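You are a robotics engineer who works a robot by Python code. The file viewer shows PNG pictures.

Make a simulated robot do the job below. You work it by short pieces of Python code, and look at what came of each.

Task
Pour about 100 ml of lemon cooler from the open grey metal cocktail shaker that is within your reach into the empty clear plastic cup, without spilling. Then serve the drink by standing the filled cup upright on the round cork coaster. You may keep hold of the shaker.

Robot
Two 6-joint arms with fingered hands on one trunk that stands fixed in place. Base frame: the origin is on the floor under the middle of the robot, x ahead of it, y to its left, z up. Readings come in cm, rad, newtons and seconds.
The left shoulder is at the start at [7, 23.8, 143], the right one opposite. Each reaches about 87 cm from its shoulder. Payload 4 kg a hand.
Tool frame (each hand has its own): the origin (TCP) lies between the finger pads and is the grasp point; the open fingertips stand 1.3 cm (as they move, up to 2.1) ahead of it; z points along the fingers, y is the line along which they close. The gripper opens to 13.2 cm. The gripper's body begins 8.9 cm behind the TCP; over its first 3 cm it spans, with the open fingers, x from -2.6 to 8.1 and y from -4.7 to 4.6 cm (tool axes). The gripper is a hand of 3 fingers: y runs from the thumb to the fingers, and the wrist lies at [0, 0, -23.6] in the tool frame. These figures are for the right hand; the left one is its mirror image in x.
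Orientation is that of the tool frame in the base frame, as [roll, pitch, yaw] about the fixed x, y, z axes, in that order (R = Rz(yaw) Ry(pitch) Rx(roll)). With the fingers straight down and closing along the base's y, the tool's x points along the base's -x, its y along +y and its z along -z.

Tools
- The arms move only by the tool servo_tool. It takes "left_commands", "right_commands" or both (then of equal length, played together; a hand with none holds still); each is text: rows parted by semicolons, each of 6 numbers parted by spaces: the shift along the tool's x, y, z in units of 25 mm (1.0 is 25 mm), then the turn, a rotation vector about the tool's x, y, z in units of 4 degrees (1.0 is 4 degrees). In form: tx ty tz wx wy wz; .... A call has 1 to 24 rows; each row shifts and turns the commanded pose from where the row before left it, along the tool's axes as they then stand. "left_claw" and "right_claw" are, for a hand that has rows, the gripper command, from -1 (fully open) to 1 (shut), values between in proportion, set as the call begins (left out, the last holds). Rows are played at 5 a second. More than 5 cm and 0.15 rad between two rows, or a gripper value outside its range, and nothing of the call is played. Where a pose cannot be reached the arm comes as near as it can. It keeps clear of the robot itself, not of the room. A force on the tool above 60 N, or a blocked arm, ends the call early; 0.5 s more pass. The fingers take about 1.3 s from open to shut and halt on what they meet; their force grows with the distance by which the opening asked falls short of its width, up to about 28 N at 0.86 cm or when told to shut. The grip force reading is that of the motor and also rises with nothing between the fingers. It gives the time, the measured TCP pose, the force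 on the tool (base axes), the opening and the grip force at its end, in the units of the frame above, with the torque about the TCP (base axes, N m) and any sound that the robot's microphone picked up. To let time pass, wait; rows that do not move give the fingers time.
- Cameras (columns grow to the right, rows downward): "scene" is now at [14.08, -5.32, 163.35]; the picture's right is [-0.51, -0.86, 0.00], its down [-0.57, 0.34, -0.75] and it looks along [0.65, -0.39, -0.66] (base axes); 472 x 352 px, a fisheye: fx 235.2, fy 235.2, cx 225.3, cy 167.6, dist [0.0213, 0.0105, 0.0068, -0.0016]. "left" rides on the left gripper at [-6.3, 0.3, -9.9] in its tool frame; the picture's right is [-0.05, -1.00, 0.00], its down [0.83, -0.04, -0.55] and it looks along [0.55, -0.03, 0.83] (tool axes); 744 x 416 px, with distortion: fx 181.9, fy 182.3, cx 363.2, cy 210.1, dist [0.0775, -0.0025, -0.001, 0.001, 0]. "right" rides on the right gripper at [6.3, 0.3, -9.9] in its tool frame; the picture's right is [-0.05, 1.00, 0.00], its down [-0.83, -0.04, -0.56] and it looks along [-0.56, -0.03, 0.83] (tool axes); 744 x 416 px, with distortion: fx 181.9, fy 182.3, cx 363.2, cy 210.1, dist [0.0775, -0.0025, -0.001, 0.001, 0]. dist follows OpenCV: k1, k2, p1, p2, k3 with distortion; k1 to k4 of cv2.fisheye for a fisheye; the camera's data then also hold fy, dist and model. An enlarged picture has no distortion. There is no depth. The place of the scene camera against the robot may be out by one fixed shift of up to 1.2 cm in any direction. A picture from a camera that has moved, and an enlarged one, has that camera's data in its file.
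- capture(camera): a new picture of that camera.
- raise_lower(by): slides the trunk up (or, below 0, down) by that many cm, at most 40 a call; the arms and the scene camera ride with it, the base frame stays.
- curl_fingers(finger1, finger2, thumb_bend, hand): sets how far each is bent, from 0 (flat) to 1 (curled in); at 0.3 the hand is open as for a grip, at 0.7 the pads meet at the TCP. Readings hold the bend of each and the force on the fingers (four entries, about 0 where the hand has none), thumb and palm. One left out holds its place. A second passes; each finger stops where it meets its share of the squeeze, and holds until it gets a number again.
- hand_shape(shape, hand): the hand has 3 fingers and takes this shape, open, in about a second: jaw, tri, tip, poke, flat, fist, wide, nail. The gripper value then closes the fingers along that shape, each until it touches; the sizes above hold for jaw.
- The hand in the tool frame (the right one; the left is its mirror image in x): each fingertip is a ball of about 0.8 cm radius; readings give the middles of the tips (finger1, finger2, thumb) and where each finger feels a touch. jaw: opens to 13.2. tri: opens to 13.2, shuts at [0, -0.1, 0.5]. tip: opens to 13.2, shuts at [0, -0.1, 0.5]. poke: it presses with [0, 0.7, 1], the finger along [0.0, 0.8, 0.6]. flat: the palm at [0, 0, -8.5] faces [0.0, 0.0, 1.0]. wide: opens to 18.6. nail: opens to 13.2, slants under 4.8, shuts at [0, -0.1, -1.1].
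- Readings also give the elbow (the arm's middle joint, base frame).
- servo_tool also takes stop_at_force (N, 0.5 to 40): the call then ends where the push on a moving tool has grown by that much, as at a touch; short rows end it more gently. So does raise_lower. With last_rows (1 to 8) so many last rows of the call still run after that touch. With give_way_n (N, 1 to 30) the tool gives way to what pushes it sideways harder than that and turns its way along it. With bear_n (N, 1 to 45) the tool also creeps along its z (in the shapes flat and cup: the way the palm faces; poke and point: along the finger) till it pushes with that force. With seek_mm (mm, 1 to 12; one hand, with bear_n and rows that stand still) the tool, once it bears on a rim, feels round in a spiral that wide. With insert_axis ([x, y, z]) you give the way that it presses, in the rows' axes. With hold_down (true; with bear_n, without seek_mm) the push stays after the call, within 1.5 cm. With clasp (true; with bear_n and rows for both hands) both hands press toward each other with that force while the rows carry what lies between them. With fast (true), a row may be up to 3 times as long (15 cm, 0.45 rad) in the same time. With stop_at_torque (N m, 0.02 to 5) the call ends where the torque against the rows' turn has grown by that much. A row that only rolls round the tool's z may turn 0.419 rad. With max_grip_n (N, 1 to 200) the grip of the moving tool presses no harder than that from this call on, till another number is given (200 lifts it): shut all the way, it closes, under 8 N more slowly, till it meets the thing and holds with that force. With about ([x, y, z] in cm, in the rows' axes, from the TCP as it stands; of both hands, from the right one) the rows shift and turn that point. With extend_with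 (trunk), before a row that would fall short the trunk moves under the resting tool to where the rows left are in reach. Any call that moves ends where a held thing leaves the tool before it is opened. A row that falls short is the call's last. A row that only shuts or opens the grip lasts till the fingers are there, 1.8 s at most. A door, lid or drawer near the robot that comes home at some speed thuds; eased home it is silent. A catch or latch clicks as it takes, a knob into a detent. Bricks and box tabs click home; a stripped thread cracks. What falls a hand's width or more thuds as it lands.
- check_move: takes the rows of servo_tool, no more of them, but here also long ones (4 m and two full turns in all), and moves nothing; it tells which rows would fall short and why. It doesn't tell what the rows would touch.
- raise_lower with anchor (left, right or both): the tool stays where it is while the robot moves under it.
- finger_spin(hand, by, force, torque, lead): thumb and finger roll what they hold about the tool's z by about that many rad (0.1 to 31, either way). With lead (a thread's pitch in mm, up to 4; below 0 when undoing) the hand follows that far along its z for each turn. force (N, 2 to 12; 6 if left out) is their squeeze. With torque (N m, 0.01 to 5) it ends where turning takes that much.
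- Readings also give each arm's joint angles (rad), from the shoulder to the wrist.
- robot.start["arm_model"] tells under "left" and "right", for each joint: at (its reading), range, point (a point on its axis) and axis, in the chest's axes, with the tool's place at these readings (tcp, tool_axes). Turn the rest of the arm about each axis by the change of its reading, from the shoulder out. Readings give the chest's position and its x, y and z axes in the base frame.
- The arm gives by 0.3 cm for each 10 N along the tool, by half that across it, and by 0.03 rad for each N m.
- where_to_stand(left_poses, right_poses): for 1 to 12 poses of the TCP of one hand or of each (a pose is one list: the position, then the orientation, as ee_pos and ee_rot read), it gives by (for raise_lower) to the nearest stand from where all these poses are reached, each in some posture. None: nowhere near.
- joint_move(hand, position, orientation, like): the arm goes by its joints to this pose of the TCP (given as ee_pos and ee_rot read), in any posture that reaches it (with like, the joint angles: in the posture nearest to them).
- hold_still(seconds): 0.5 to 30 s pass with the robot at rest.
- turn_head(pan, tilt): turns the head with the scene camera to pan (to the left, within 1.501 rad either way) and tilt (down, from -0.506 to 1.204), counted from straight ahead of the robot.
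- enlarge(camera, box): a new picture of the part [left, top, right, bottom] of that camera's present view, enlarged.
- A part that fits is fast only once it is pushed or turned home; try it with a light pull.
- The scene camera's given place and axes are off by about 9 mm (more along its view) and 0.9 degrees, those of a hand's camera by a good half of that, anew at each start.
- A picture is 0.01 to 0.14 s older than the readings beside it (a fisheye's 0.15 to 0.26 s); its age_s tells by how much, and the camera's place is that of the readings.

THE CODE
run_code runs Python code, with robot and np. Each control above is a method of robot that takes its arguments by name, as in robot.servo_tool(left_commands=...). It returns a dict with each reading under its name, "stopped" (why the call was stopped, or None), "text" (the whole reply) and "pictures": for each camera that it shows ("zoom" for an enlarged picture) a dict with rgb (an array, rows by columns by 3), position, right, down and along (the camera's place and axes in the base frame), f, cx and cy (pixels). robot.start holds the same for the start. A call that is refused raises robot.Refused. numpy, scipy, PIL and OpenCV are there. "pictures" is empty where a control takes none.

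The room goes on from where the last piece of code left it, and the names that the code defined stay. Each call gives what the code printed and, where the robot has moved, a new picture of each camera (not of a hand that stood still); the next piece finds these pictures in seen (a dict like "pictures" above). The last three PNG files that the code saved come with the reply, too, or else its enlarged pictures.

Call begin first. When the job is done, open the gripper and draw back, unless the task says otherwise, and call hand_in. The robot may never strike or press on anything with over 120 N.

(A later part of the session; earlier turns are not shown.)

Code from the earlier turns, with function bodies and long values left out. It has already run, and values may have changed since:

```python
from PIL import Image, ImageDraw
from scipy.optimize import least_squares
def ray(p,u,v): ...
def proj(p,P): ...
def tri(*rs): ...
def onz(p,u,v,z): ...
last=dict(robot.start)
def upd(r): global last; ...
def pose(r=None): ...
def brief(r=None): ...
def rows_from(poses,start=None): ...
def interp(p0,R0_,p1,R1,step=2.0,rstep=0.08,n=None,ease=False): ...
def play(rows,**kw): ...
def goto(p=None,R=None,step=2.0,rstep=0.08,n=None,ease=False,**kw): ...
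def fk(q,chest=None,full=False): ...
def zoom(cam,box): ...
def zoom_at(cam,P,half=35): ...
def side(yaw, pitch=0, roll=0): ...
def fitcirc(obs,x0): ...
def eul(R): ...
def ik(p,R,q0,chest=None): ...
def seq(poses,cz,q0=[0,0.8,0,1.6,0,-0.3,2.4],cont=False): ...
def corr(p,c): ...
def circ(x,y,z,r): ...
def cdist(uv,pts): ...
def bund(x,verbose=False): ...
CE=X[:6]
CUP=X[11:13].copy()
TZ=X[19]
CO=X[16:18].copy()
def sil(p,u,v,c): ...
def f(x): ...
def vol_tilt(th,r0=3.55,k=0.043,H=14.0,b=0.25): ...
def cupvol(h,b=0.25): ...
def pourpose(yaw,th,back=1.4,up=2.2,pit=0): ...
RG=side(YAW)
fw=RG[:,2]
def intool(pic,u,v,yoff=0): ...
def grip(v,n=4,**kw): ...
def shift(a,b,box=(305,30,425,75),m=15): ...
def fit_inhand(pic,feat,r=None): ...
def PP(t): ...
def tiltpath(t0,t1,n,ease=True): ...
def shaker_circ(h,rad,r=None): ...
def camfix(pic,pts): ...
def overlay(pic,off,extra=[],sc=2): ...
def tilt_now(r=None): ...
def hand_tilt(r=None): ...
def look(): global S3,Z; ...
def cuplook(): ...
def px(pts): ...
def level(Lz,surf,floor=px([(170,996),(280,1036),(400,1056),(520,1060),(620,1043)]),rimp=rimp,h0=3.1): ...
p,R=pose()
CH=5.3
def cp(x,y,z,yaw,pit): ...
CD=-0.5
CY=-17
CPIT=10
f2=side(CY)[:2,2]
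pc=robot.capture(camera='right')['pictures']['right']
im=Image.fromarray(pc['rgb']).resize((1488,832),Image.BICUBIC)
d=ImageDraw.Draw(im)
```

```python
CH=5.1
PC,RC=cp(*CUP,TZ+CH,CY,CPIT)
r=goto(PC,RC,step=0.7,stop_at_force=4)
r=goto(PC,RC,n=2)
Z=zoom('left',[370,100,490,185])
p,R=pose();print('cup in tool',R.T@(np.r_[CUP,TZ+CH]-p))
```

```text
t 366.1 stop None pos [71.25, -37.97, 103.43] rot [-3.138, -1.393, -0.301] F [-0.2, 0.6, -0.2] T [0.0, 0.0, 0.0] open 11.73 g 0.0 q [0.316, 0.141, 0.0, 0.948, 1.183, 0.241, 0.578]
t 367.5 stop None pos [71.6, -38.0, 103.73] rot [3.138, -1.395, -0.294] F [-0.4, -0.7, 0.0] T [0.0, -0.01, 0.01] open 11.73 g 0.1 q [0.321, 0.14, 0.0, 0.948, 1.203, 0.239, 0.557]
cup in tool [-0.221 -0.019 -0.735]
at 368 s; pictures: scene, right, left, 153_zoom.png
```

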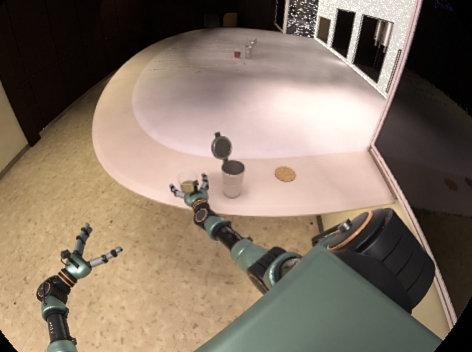

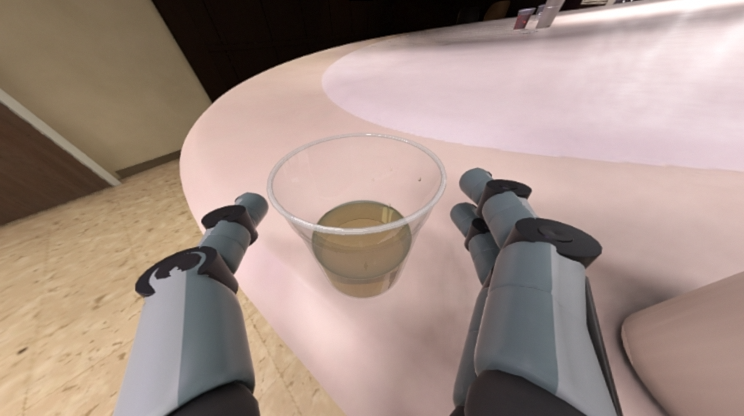

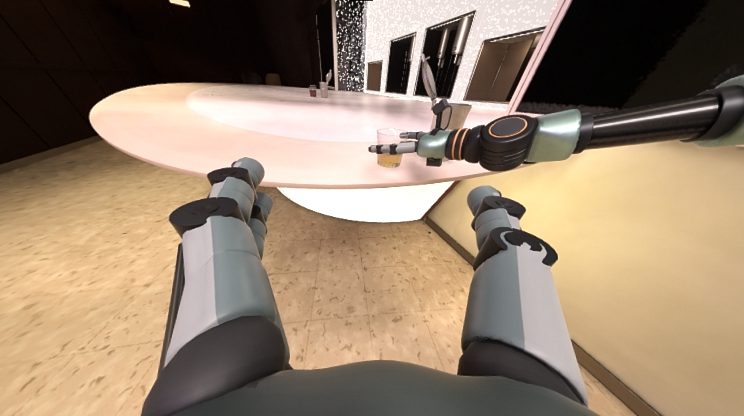

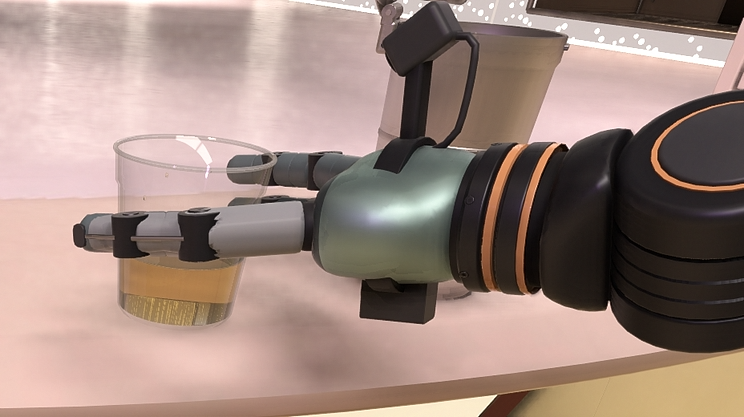

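```python
r=upd(robot.servo_tool(right_commands='0 0 -0.07 0 0 0; 0 0 -0.07 0 0 0'));brief()
r=grip(-0.33,n=4)
r=grip(1,n=12,max_grip_n=5)
p,R=pose();print('cup in tool',R.T@(np.r_[CUP,TZ+CH]-p))
Z=zoom('left',[370,100,490,185])
```

```text
t 368.1 stop None pos [71.12, -37.88, 103.7] rot [-3.141, -1.393, -0.299] F [0.1, 0.9, 0.5] T [0.0, -0.02, 0.0] open 11.73 g 0.1 q [0.304, 0.14, 0.0, 0.976, 1.251, 0.237, 0.508]
t 369.9 stop None pos [71.1, -37.86, 103.73] rot [-3.141, -1.393, -0.299] F [-0.6, 0.6, 0.5] T [0.01, -0.03, 0.0] open 8.69 g 0.1 q [0.302, 0.14, 0.0, 0.979, 1.255, 0.237, 0.504]
{'right_mean force': [0.07, -0.03, 0.02], 'right_bend': [0.44, 0.44, 0.44], 'right_finger forces': [0.1, 0.0, 0.1, 0.0, 0.0, 0.0], 'right_fingertips': [[1.21, 5.27, 0.48], [-1.19, 5.16, 0.5], [0.07, -5.3, 0.47]]}
t 373.5 stop None pos [71.1, -37.87, 103.73] rot [-3.141, -1.393, -0.299] F [0.2, -0.2, 1.0] T [0.0, 0.03, -0.01] open 6.85 g 4.3 q [0.302, 0.14, 0.0, 0.979, 1.255, 0.237, 0.504]
{'right_mean force': [-0.06, 0.04, 0.13], 'right_bend': [0.5, 0.51, 0.48], 'right_finger forces': [2.1, 2.0, 0.0, 0.0, 4.0, 0.0], 'right_fingertips': [[1.19, 4.06, 0.51], [-1.19, 4.04, 0.49], [0.06, -4.51, 0.43]], 'right_touch': [[1.22, 3.48, 0.43], [-1.17, 3.43, 0.39], [0.12, -3.9, 0.11]]}
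cup in tool [-0.131 -0.042 -0.227]
at 374 s; pictures: scene, right, 158_zoom.png
```

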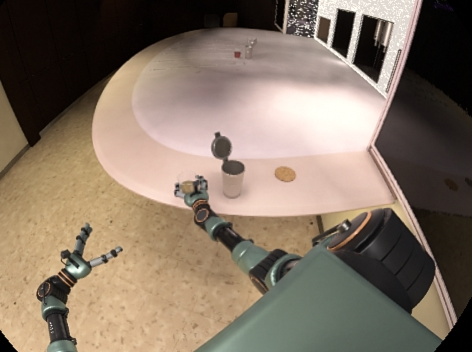

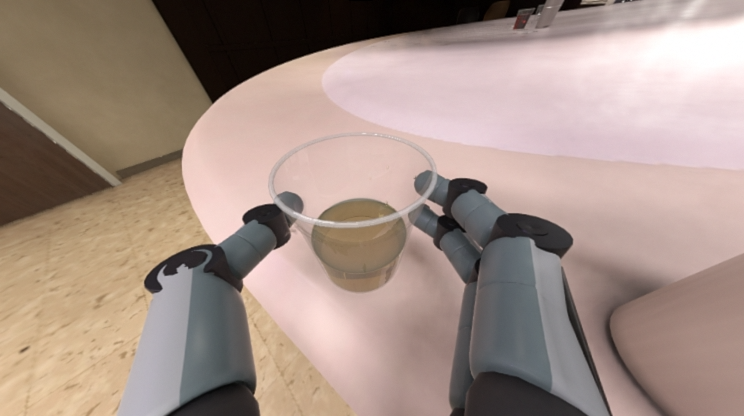

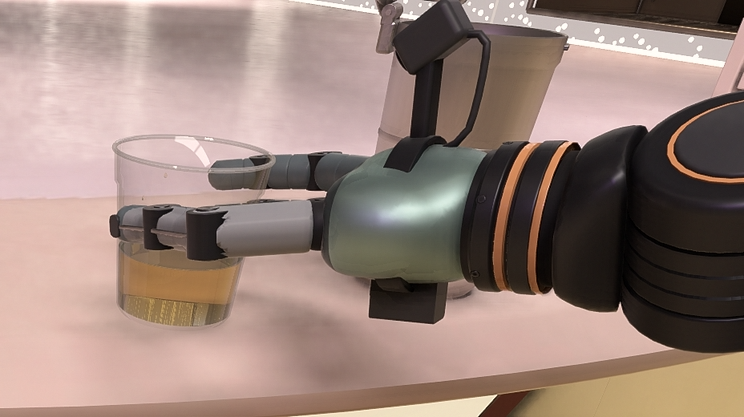

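```python
g0=seen['right'];PCm,RCm=pose()
r=grip(1,n=3,max_grip_n=6.5)
r=goto(PCm+[0,0,1.5],RCm,n=8,ease=True)
g1=robot.capture(camera='right')['pictures']['right']
r=upd(robot.hold_still(seconds=8));print(r['right_mean force'],r.get('right_touch'),r['right_finger forces'],r['right_opening'])
g2=robot.capture(camera='right')['pictures']['right']
Image.fromarray(np.hstack([g['rgb'][110:310,250:470] for g in (g0,g1,g2)])).resize((1650,500),Image.BICUBIC).save('g.png')
Z=zoom('left',[370,100,490,185]);Image.fromarray(Z['rgb']).save('z.png')
```

```text
t 374.2 stop None pos [71.1, -37.85, 103.73] rot [-3.141, -1.393, -0.299] F [0.0, -0.1, -0.3] T [-0.01, 0.0, 0.02] open 6.79 g 6.5 q [0.302, 0.14, 0.0, 0.979, 1.255, 0.237, 0.504]
{'right_mean force': [0.07, -0.11, -0.18], 'right_bend': [0.5, 0.51, 0.48], 'right_finger forces': [2.7, 3.2, 0.0, 0.1, 5.8, 0.1], 'right_fingertips': [[1.19, 4.06, 0.51], [-1.19, 4.04, 0.49], [0.06, -4.51, 0.43]], 'right_touch': [[1.16, 3.59, 0.42], [-1.07, 3.38, 0.34], [0.03, -3.81, 0.13]]}
t 376.1 stop None pos [71.21, -37.8, 105.22] rot [-3.139, -1.393, -0.3] F [-1.2, 0.3, -1.6] T [0.03, 0.01, 0.05] open 6.79 g 6.4 q [0.283, 0.143, 0.0, 1.056, 1.497, 0.227, 0.26]
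[0.05, -0.04, -1.2] [[1.26, 3.52, 0.37], [-1.15, 3.4, 0.39], [0.1, -3.81, 0.23]] [2.7, 3.1, 0.0, 0.1, 5.9, 0.1] 6.79
at 384 s; pictures: scene, right, g.png, z.png
```

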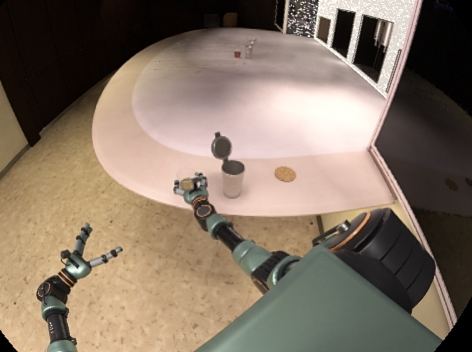

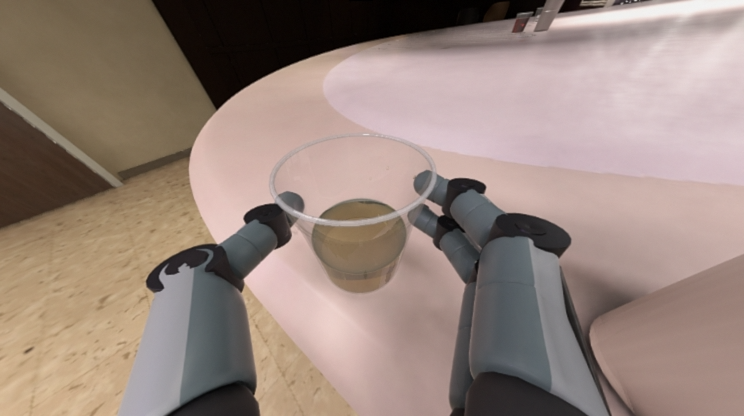

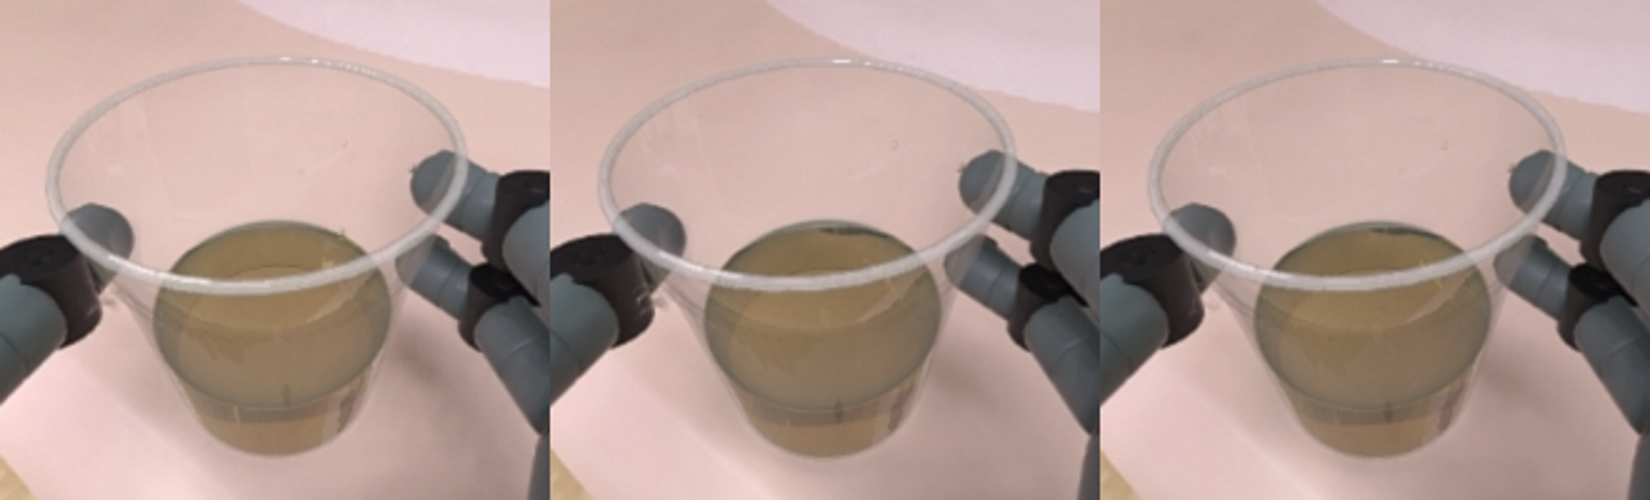

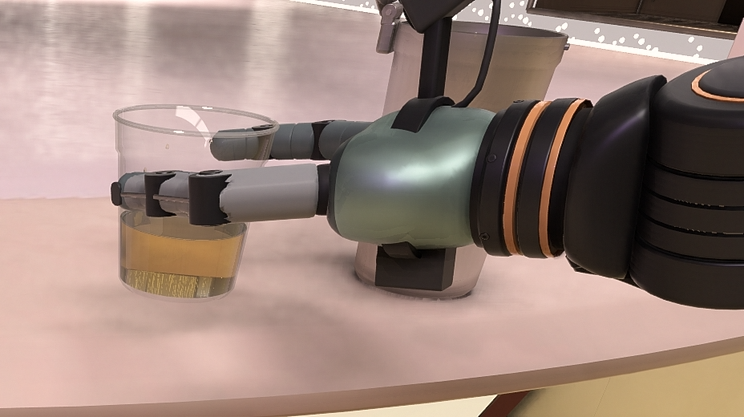

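```python
CD=-0.2
def cmove(x,y,z,yaw,n):
    p,R=cp(x,y,z,yaw,CPIT);p0,Ra=pose();rows=rows_from(interp(p0,Ra,p,R,n=n,ease=True))
    ck=robot.check_move(right_commands='; '.join(rows))
    print('  check:',ck['text'][:160].replace('\n',' | '))
    r=play(rows);brief(r)
    e=np.linalg.norm(pose()[0]-p)
    assert not r['stopped'] and e<1 and r['right_opening']>6.3,(e,r['stopped'])
    return r
cmove(70.5,-37.5,107.5,-18,8)
cmove(56,-35,107.5,-19,20)
cmove(46,-40,107.5,-24,18)
cmove(43.5,-53,107.5,-30,20)
cmove(45,-66,107.5,-38,20)
cmove(CO[0]-5,CO[1]+5,107.5,-45,16)
```

```text
check: every row is in reach | right fingertips at the last pose, as now bent (base frame): [[70.1, -41.7, 108.6], [69.7, -41.4, 106.2], [72.4, -33.4, 107.3]]
t 386.1 stop None pos [70.67, -37.49, 107.38] rot [3.131, -1.398, -0.304] F [0.3, -0.1, -1.8] T [-0.01, 0.02, 0.0] open 6.79 g 6.5 q [0.243, 0.14, 0.0, 1.183, 1.834, 0.26, -0.087]
  check: every row is in reach | right fingertips at the last pose, as now bent (base frame): [[55.5, -39.2, 108.6], [55.2, -38.9, 106.3], [58.0, -31.0, 107.4]]
t 390.6 stop None pos [56.28, -35.09, 107.58] rot [3.128, -1.394, -0.317] F [-0.7, -0.3, -2.2] T [0.0, -0.03, 0.01] open 6.79 g 6.3 q [-0.227, 0.122, 0.0, 1.712, 1.96, 0.356, -0.225]
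  check: every row is in reach | right fingertips at the last pose, as now bent (base frame): [[45.0, -44.1, 108.5], [44.7, -43.7, 106.1], [48.3, -36.1, 107.3]]
t 394.7 stop None pos [46.08, -40.16, 107.35] rot [3.137, -1.396, -0.416] F [-0.1, -0.4, -0.1] T [-0.05, 0.02, -0.02] open 6.79 g 6.1 q [-0.515, 0.274, 0.0, 1.894, 1.801, 0.501, 0.108]
  check: every row is in reach | right fingertips at the last pose, as now bent (base frame): [[42.2, -56.9, 108.6], [41.9, -56.5, 106.3], [46.2, -49.3, 107.5]]
t 399.0 stop None pos [43.65, -53.03, 107.5] rot [-3.138, -1.395, -0.526] F [0.2, 0.1, -1.0] T [0.01, 0.05, 0.01] open 6.76 g 6.0 q [-0.59, 0.668, 0.0, 1.789, 1.925, 0.684, 0.447]
  check: every row is in reach | right fingertips at the last pose, as now bent (base frame): [[43.1, -69.8, 108.6], [42.9, -69.4, 106.2], [48.2, -62.8, 107.4]]
t 403.4 stop None pos [45.07, -66.1, 107.41] rot [-3.126, -1.4, -0.677] F [0.3, -0.7, -1.8] T [0.0, 0.01, 0.0] open 6.76 g 6.7 q [-0.461, 0.84, 0.0, 1.494, 2.012, 0.656, 0.639]
  check: every row is in reach | right fingertips at the last pose, as now bent (base frame): [[44.7, -76.1, 108.7], [44.6, -75.7, 106.3], [50.6, -69.8, 107.5]]
t 407.7 stop None pos [47.15, -72.79, 107.64] rot [3.119, -1.393, -0.763] F [0.2, -0.6, -0.1] T [0.01, 0.06, -0.01] open 6.75 g 6.0 q [-0.26, 0.824, 0.0, 1.276, 2.089, 0.586, 0.559]
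at 408 s; pictures: scene, right, left
```

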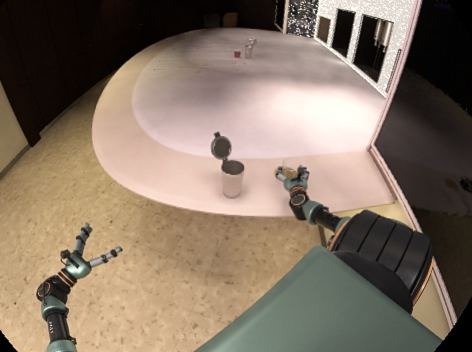

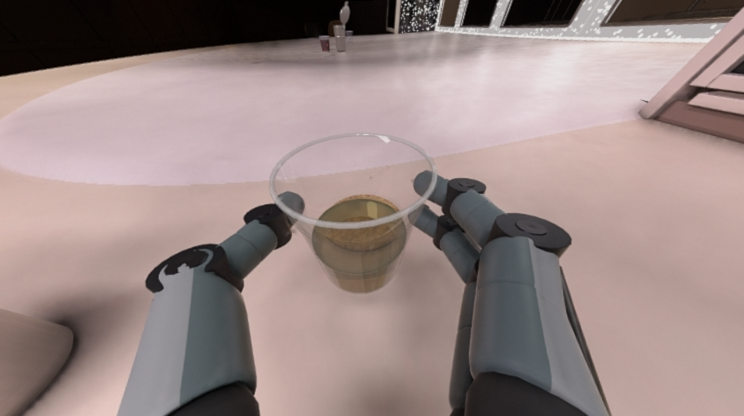

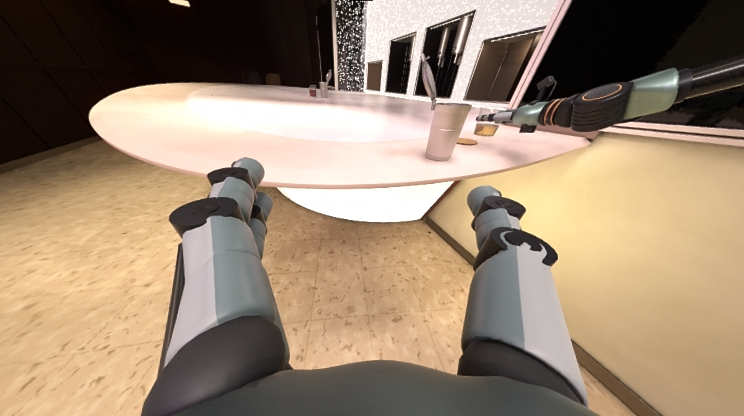

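```python
CT=np.array([-0.13,-0.2,-0.2]);Rp=side(-45,CPIT)
def over(z):
    p=np.r_[CO,0]-Rp@CT;p[2]=z;return p
r=goto(over(106.3),Rp,n=16,ease=True)
r=goto(over(105.1),Rp,n=6,ease=True)
Zr=zoom('right',[280,215,450,335]);Z=zoom('left',[440,100,510,160]);S4=zoom('scene',[255,140,320,205])
```

```text
t 411.5 stop None pos [51.93, -77.8, 106.25] rot [-3.116, -1.399, -0.809] F [-0.5, -0.1, -1.2] T [-0.02, 0.01, 0.03] open 6.7 g 6.5 q [0.112, 0.731, 0.0, 0.81, 1.581, 0.363, 0.897]
t 412.7 stop None pos [52.13, -77.84, 105.02] rot [3.141, -1.398, -0.789] F [0.2, 0.3, -1.0] T [-0.02, 0.0, 0.02] open 6.69 g 6.1 q [0.164, 0.707, 0.0, 0.723, 1.422, 0.363, 1.019]
at 413 s; pictures: scene, right, 182_zoom.png, 183_zoom.png, 184_zoom.png
```

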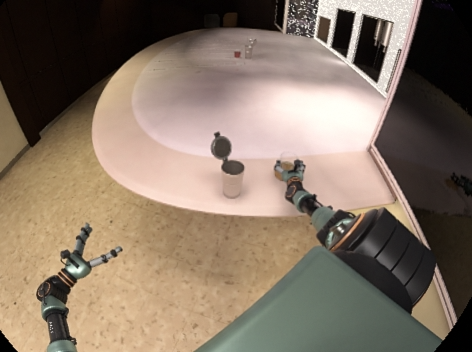

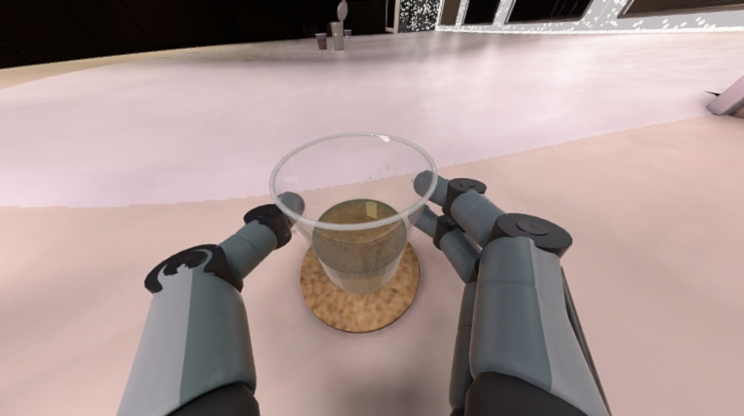

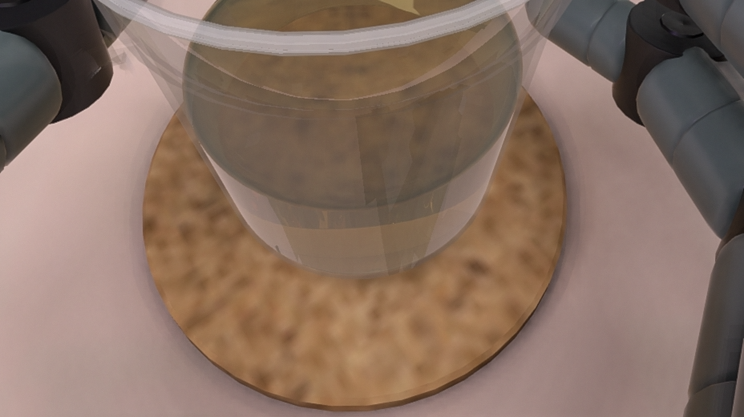

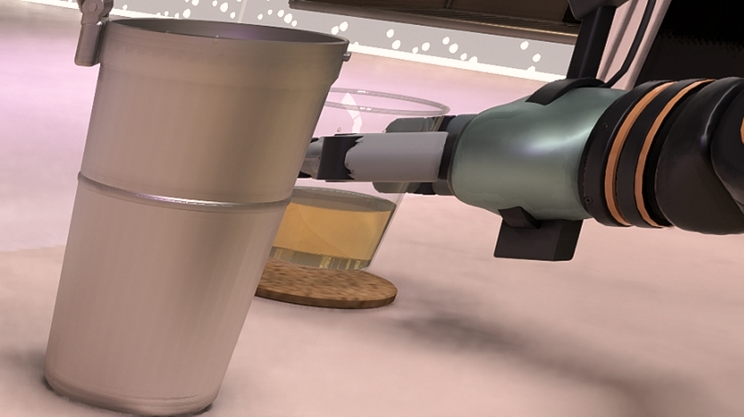

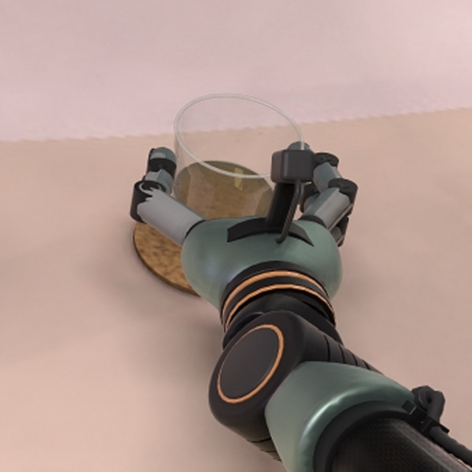

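```python
Zc=corr(Zr,CE);p,R=pose()
s=least_squares(lambda x:cdist(proj(Zc,circ(x[0],x[1],x[2],4.98)),[(142,215),(175,115),(165,305),(240,378),(345,406),(450,382),(530,310),(565,200),(530,95)]),[*CO,TZ+.45]);print('coaster',s.x,s.fun.round(1))
zb=p[2]-(PCm[2]-TZ)
s2=least_squares(lambda x:cdist(proj(Zc,circ(x[0],x[1],zb,3.1)),[(275,251),(310,270),(360,278),(410,267),(450,243)]),CO);print('cup base',s2.x,zb,s2.fun.round(1))
dxy=s.x[:2]-s2.x;print(dxy)
if np.linalg.norm(dxy)<1.2:
    t=p+[*dxy,0];t[2]=104.8
    r=goto(t,Rp,n=4)
    t[2]=103.6
    r=goto(t,Rp,n=16,stop_at_force=1.8)
    r=upd(robot.hold_still(seconds=3));print(r['right_mean force']);brief()
    Z=zoom('left',[440,100,510,160])
```

```text
coaster [ 52.16  -77.269  99.022] [-0.4  1.2 -0.3  0.4 -0.5 -0.8  1.7  0.3 -1.5]
cup base [ 52.123 -77.515] 99.83091862313536 [ 1.  -0.3 -1.1  0.1  0.7]
[0.037 0.246]
t 413.8 stop None pos [52.2, -77.41, 104.92] rot [-3.136, -1.4, -0.795] F [-0.5, -0.4, -0.6] T [0.07, 0.02, 0.02] open 6.69 g 6.8 q [0.159, 0.7, 0.0, 0.726, 1.428, 0.368, 1.012]
STOPPED stopped in row 10 (right hand): the force on the tool changed by as much as was asked; the commanded pose now lies on the row's line, as far along as the tool got
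t 416.2 stop stopped in row 10 (right hand): the force on the tool changed by as much as was asked; the commanded pose now lies on the row's line, as far along as the tool got pos [52.02, -77.7, 104.22] rot [-3.138, -1.393, -0.786] F [-0.4, -0.3, 0.2] T [0.01, -0.03, 0.01] open 6.69 g 6.7 q [0.187, 0.691, 0.0, 0.674, 1.321, 0.363, 1.103]
[-0.06, -0.01, 0.9]
t 419.2 stop None pos [52.01, -77.71, 104.22] rot [-3.138, -1.393, -0.786] F [-0.1, 0.6, 2.0] T [0.01, 0.0, 0.0] open 6.69 g 6.0 q [0.187, 0.691, 0.0, 0.674, 1.321, 0.363, 1.105]
at 419 s; pictures: scene, right, left, 189_zoom.png
```

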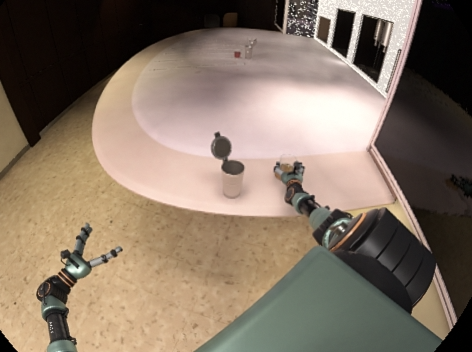

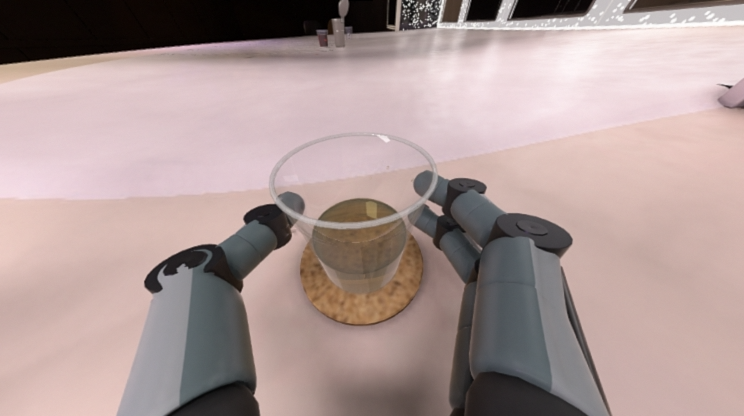

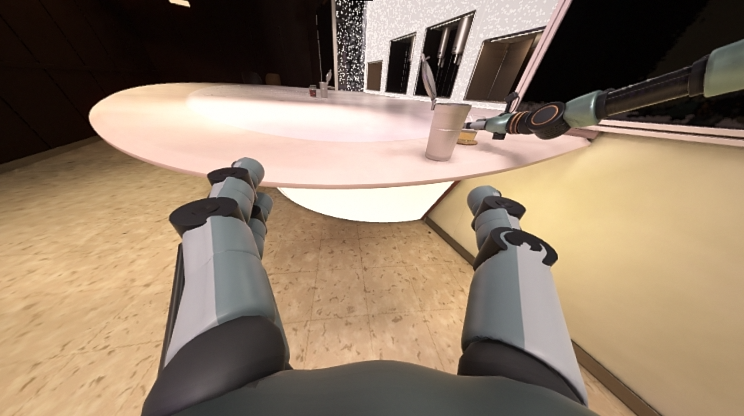

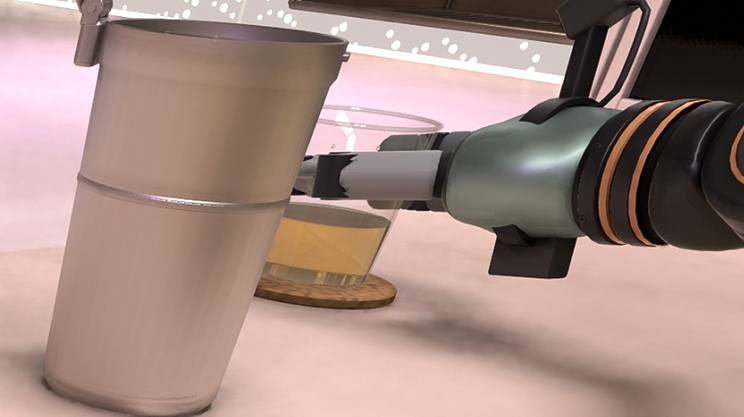

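```python
r=grip(1,n=3,max_grip_n=2)
r=grip(-0.3,n=5)
r=grip(-0.9,n=5)
p,R=pose();f3=side(-45)[:,2]
r=goto(p-9*f3+[0,0,1.0],Rp,step=0.9,stop_at_force=4)
r=goto(p-17*f3+[0,0,5],Rp,step=1.5)
r=upd(robot.hold_still(seconds=3))
Zr=zoom_at('right',[*CO,102],45);S5=zoom('scene',[165,120,315,220]);Z=zoom('left',[365,85,505,190])
```

```text
t 420.1 stop None pos [52.0, -77.71, 104.22] rot [-3.14, -1.393, -0.784] F [-0.9, -0.6, 0.4] T [0.01, 0.0, -0.02] open 6.81 g 2.2 q [0.187, 0.691, 0.0, 0.674, 1.321, 0.363, 1.105]
{'right_mean force': [-0.2, -0.09, 0.82], 'right_bend': [0.5, 0.51, 0.48], 'right_finger forces': [1.7, 1.2, 0.0, 0.1, 3.0, 0.1], 'right_fingertips': [[1.19, 4.06, 0.51], [-1.26, 4.03, 0.5], [-0.02, -4.51, 0.47]], 'right_touch': [[1.2, 3.45, 0.42], [-1.07, 3.41, 0.45], [0.16, -3.8, 0.15]]}
t 422.1 stop None pos [52.01, -77.71, 104.2] rot [-3.139, -1.392, -0.784] F [0.6, 0.2, -0.3] T [0.01, -0.01, 0.01] open 8.38 g 0.0 q [0.187, 0.691, 0.0, 0.674, 1.321, 0.363, 1.105]
{'right_mean force': [-0.02, -0.05, 0.45], 'right_bend': [0.44, 0.44, 0.45], 'right_finger forces': [0.0, 0.1, 0.0, 0.0, 0.0, 0.1], 'right_fingertips': [[1.19, 5.12, 0.64], [-1.17, 5.1, 0.53], [-0.04, -5.24, 0.43]]}
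t 423.9 stop None pos [52.01, -77.71, 104.2] rot [-3.139, -1.392, -0.784] F [0.0, 0.1, -0.5] T [0.01, -0.01, -0.03] open 12.51 g 0.0 q [0.187, 0.691, 0.0, 0.674, 1.321, 0.363, 1.105]
{'right_mean force': [-0.01, -0.1, 0.05], 'right_bend': [0.32, 0.32, 0.33], 'right_finger forces': [0.0, 0.1, 0.0, 0.0, 0.0, 0.1], 'right_fingertips': [[1.21, 7.16, 0.52], [-1.16, 7.06, 0.64], [-0.05, -7.19, 0.46]]}
t 428.0 stop None pos [45.61, -71.2, 105.46] rot [-3.137, -1.393, -0.788] F [-1.2, 0.5, 0.5] T [-0.02, -0.01, 0.0] open 12.51 g 0.1 q [-0.283, 0.77, 0.0, 1.265, 1.984, 0.602, 0.634]
t 429.8 stop None pos [40.19, -65.69, 109.0] rot [3.097, -1.398, -0.743] F [0.1, -0.2, 0.3] T [-0.01, 0.02, 0.0] open 12.51 g 0.0 q [-0.637, 0.923, 0.0, 1.677, 2.189, 0.908, 0.588]
at 433 s; pictures: scene, right, 198_zoom.png, 199_zoom.png, 200_zoom.png
```

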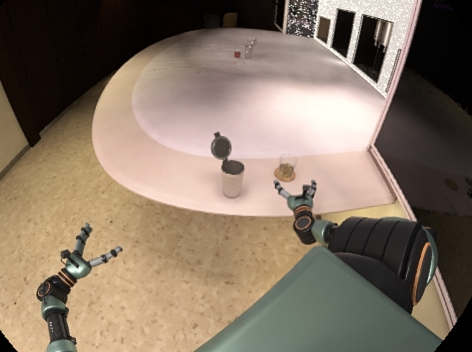

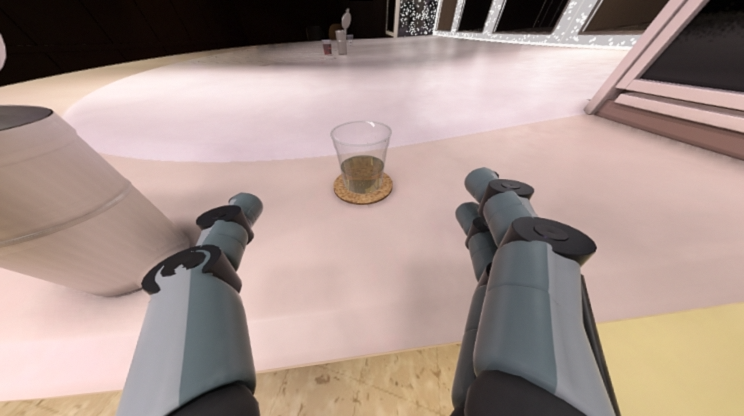

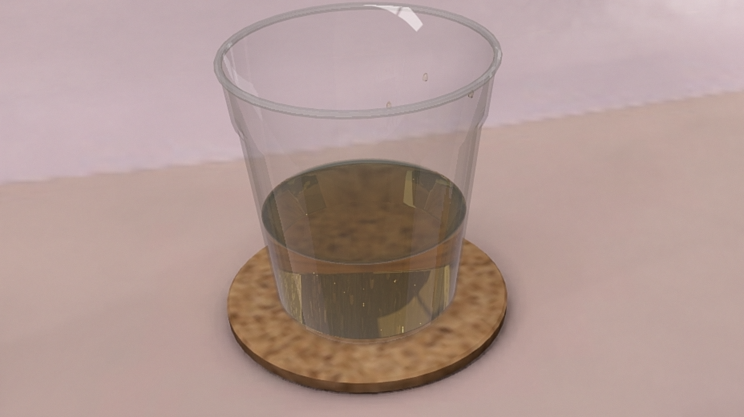

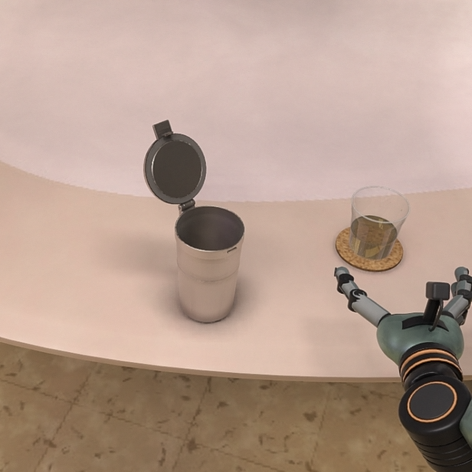

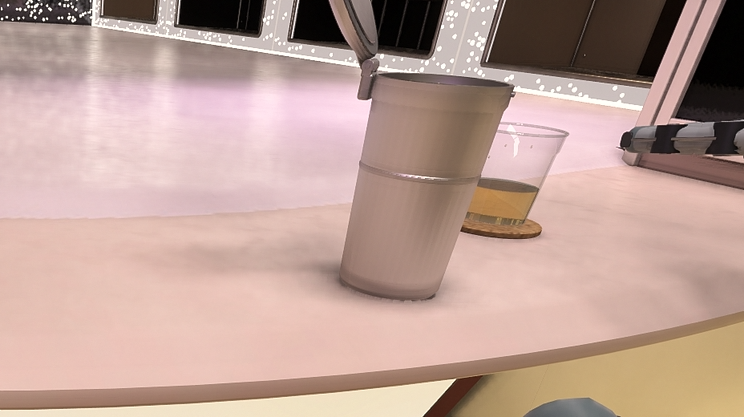

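Request:
hand_in()

```text
Handed in.
```

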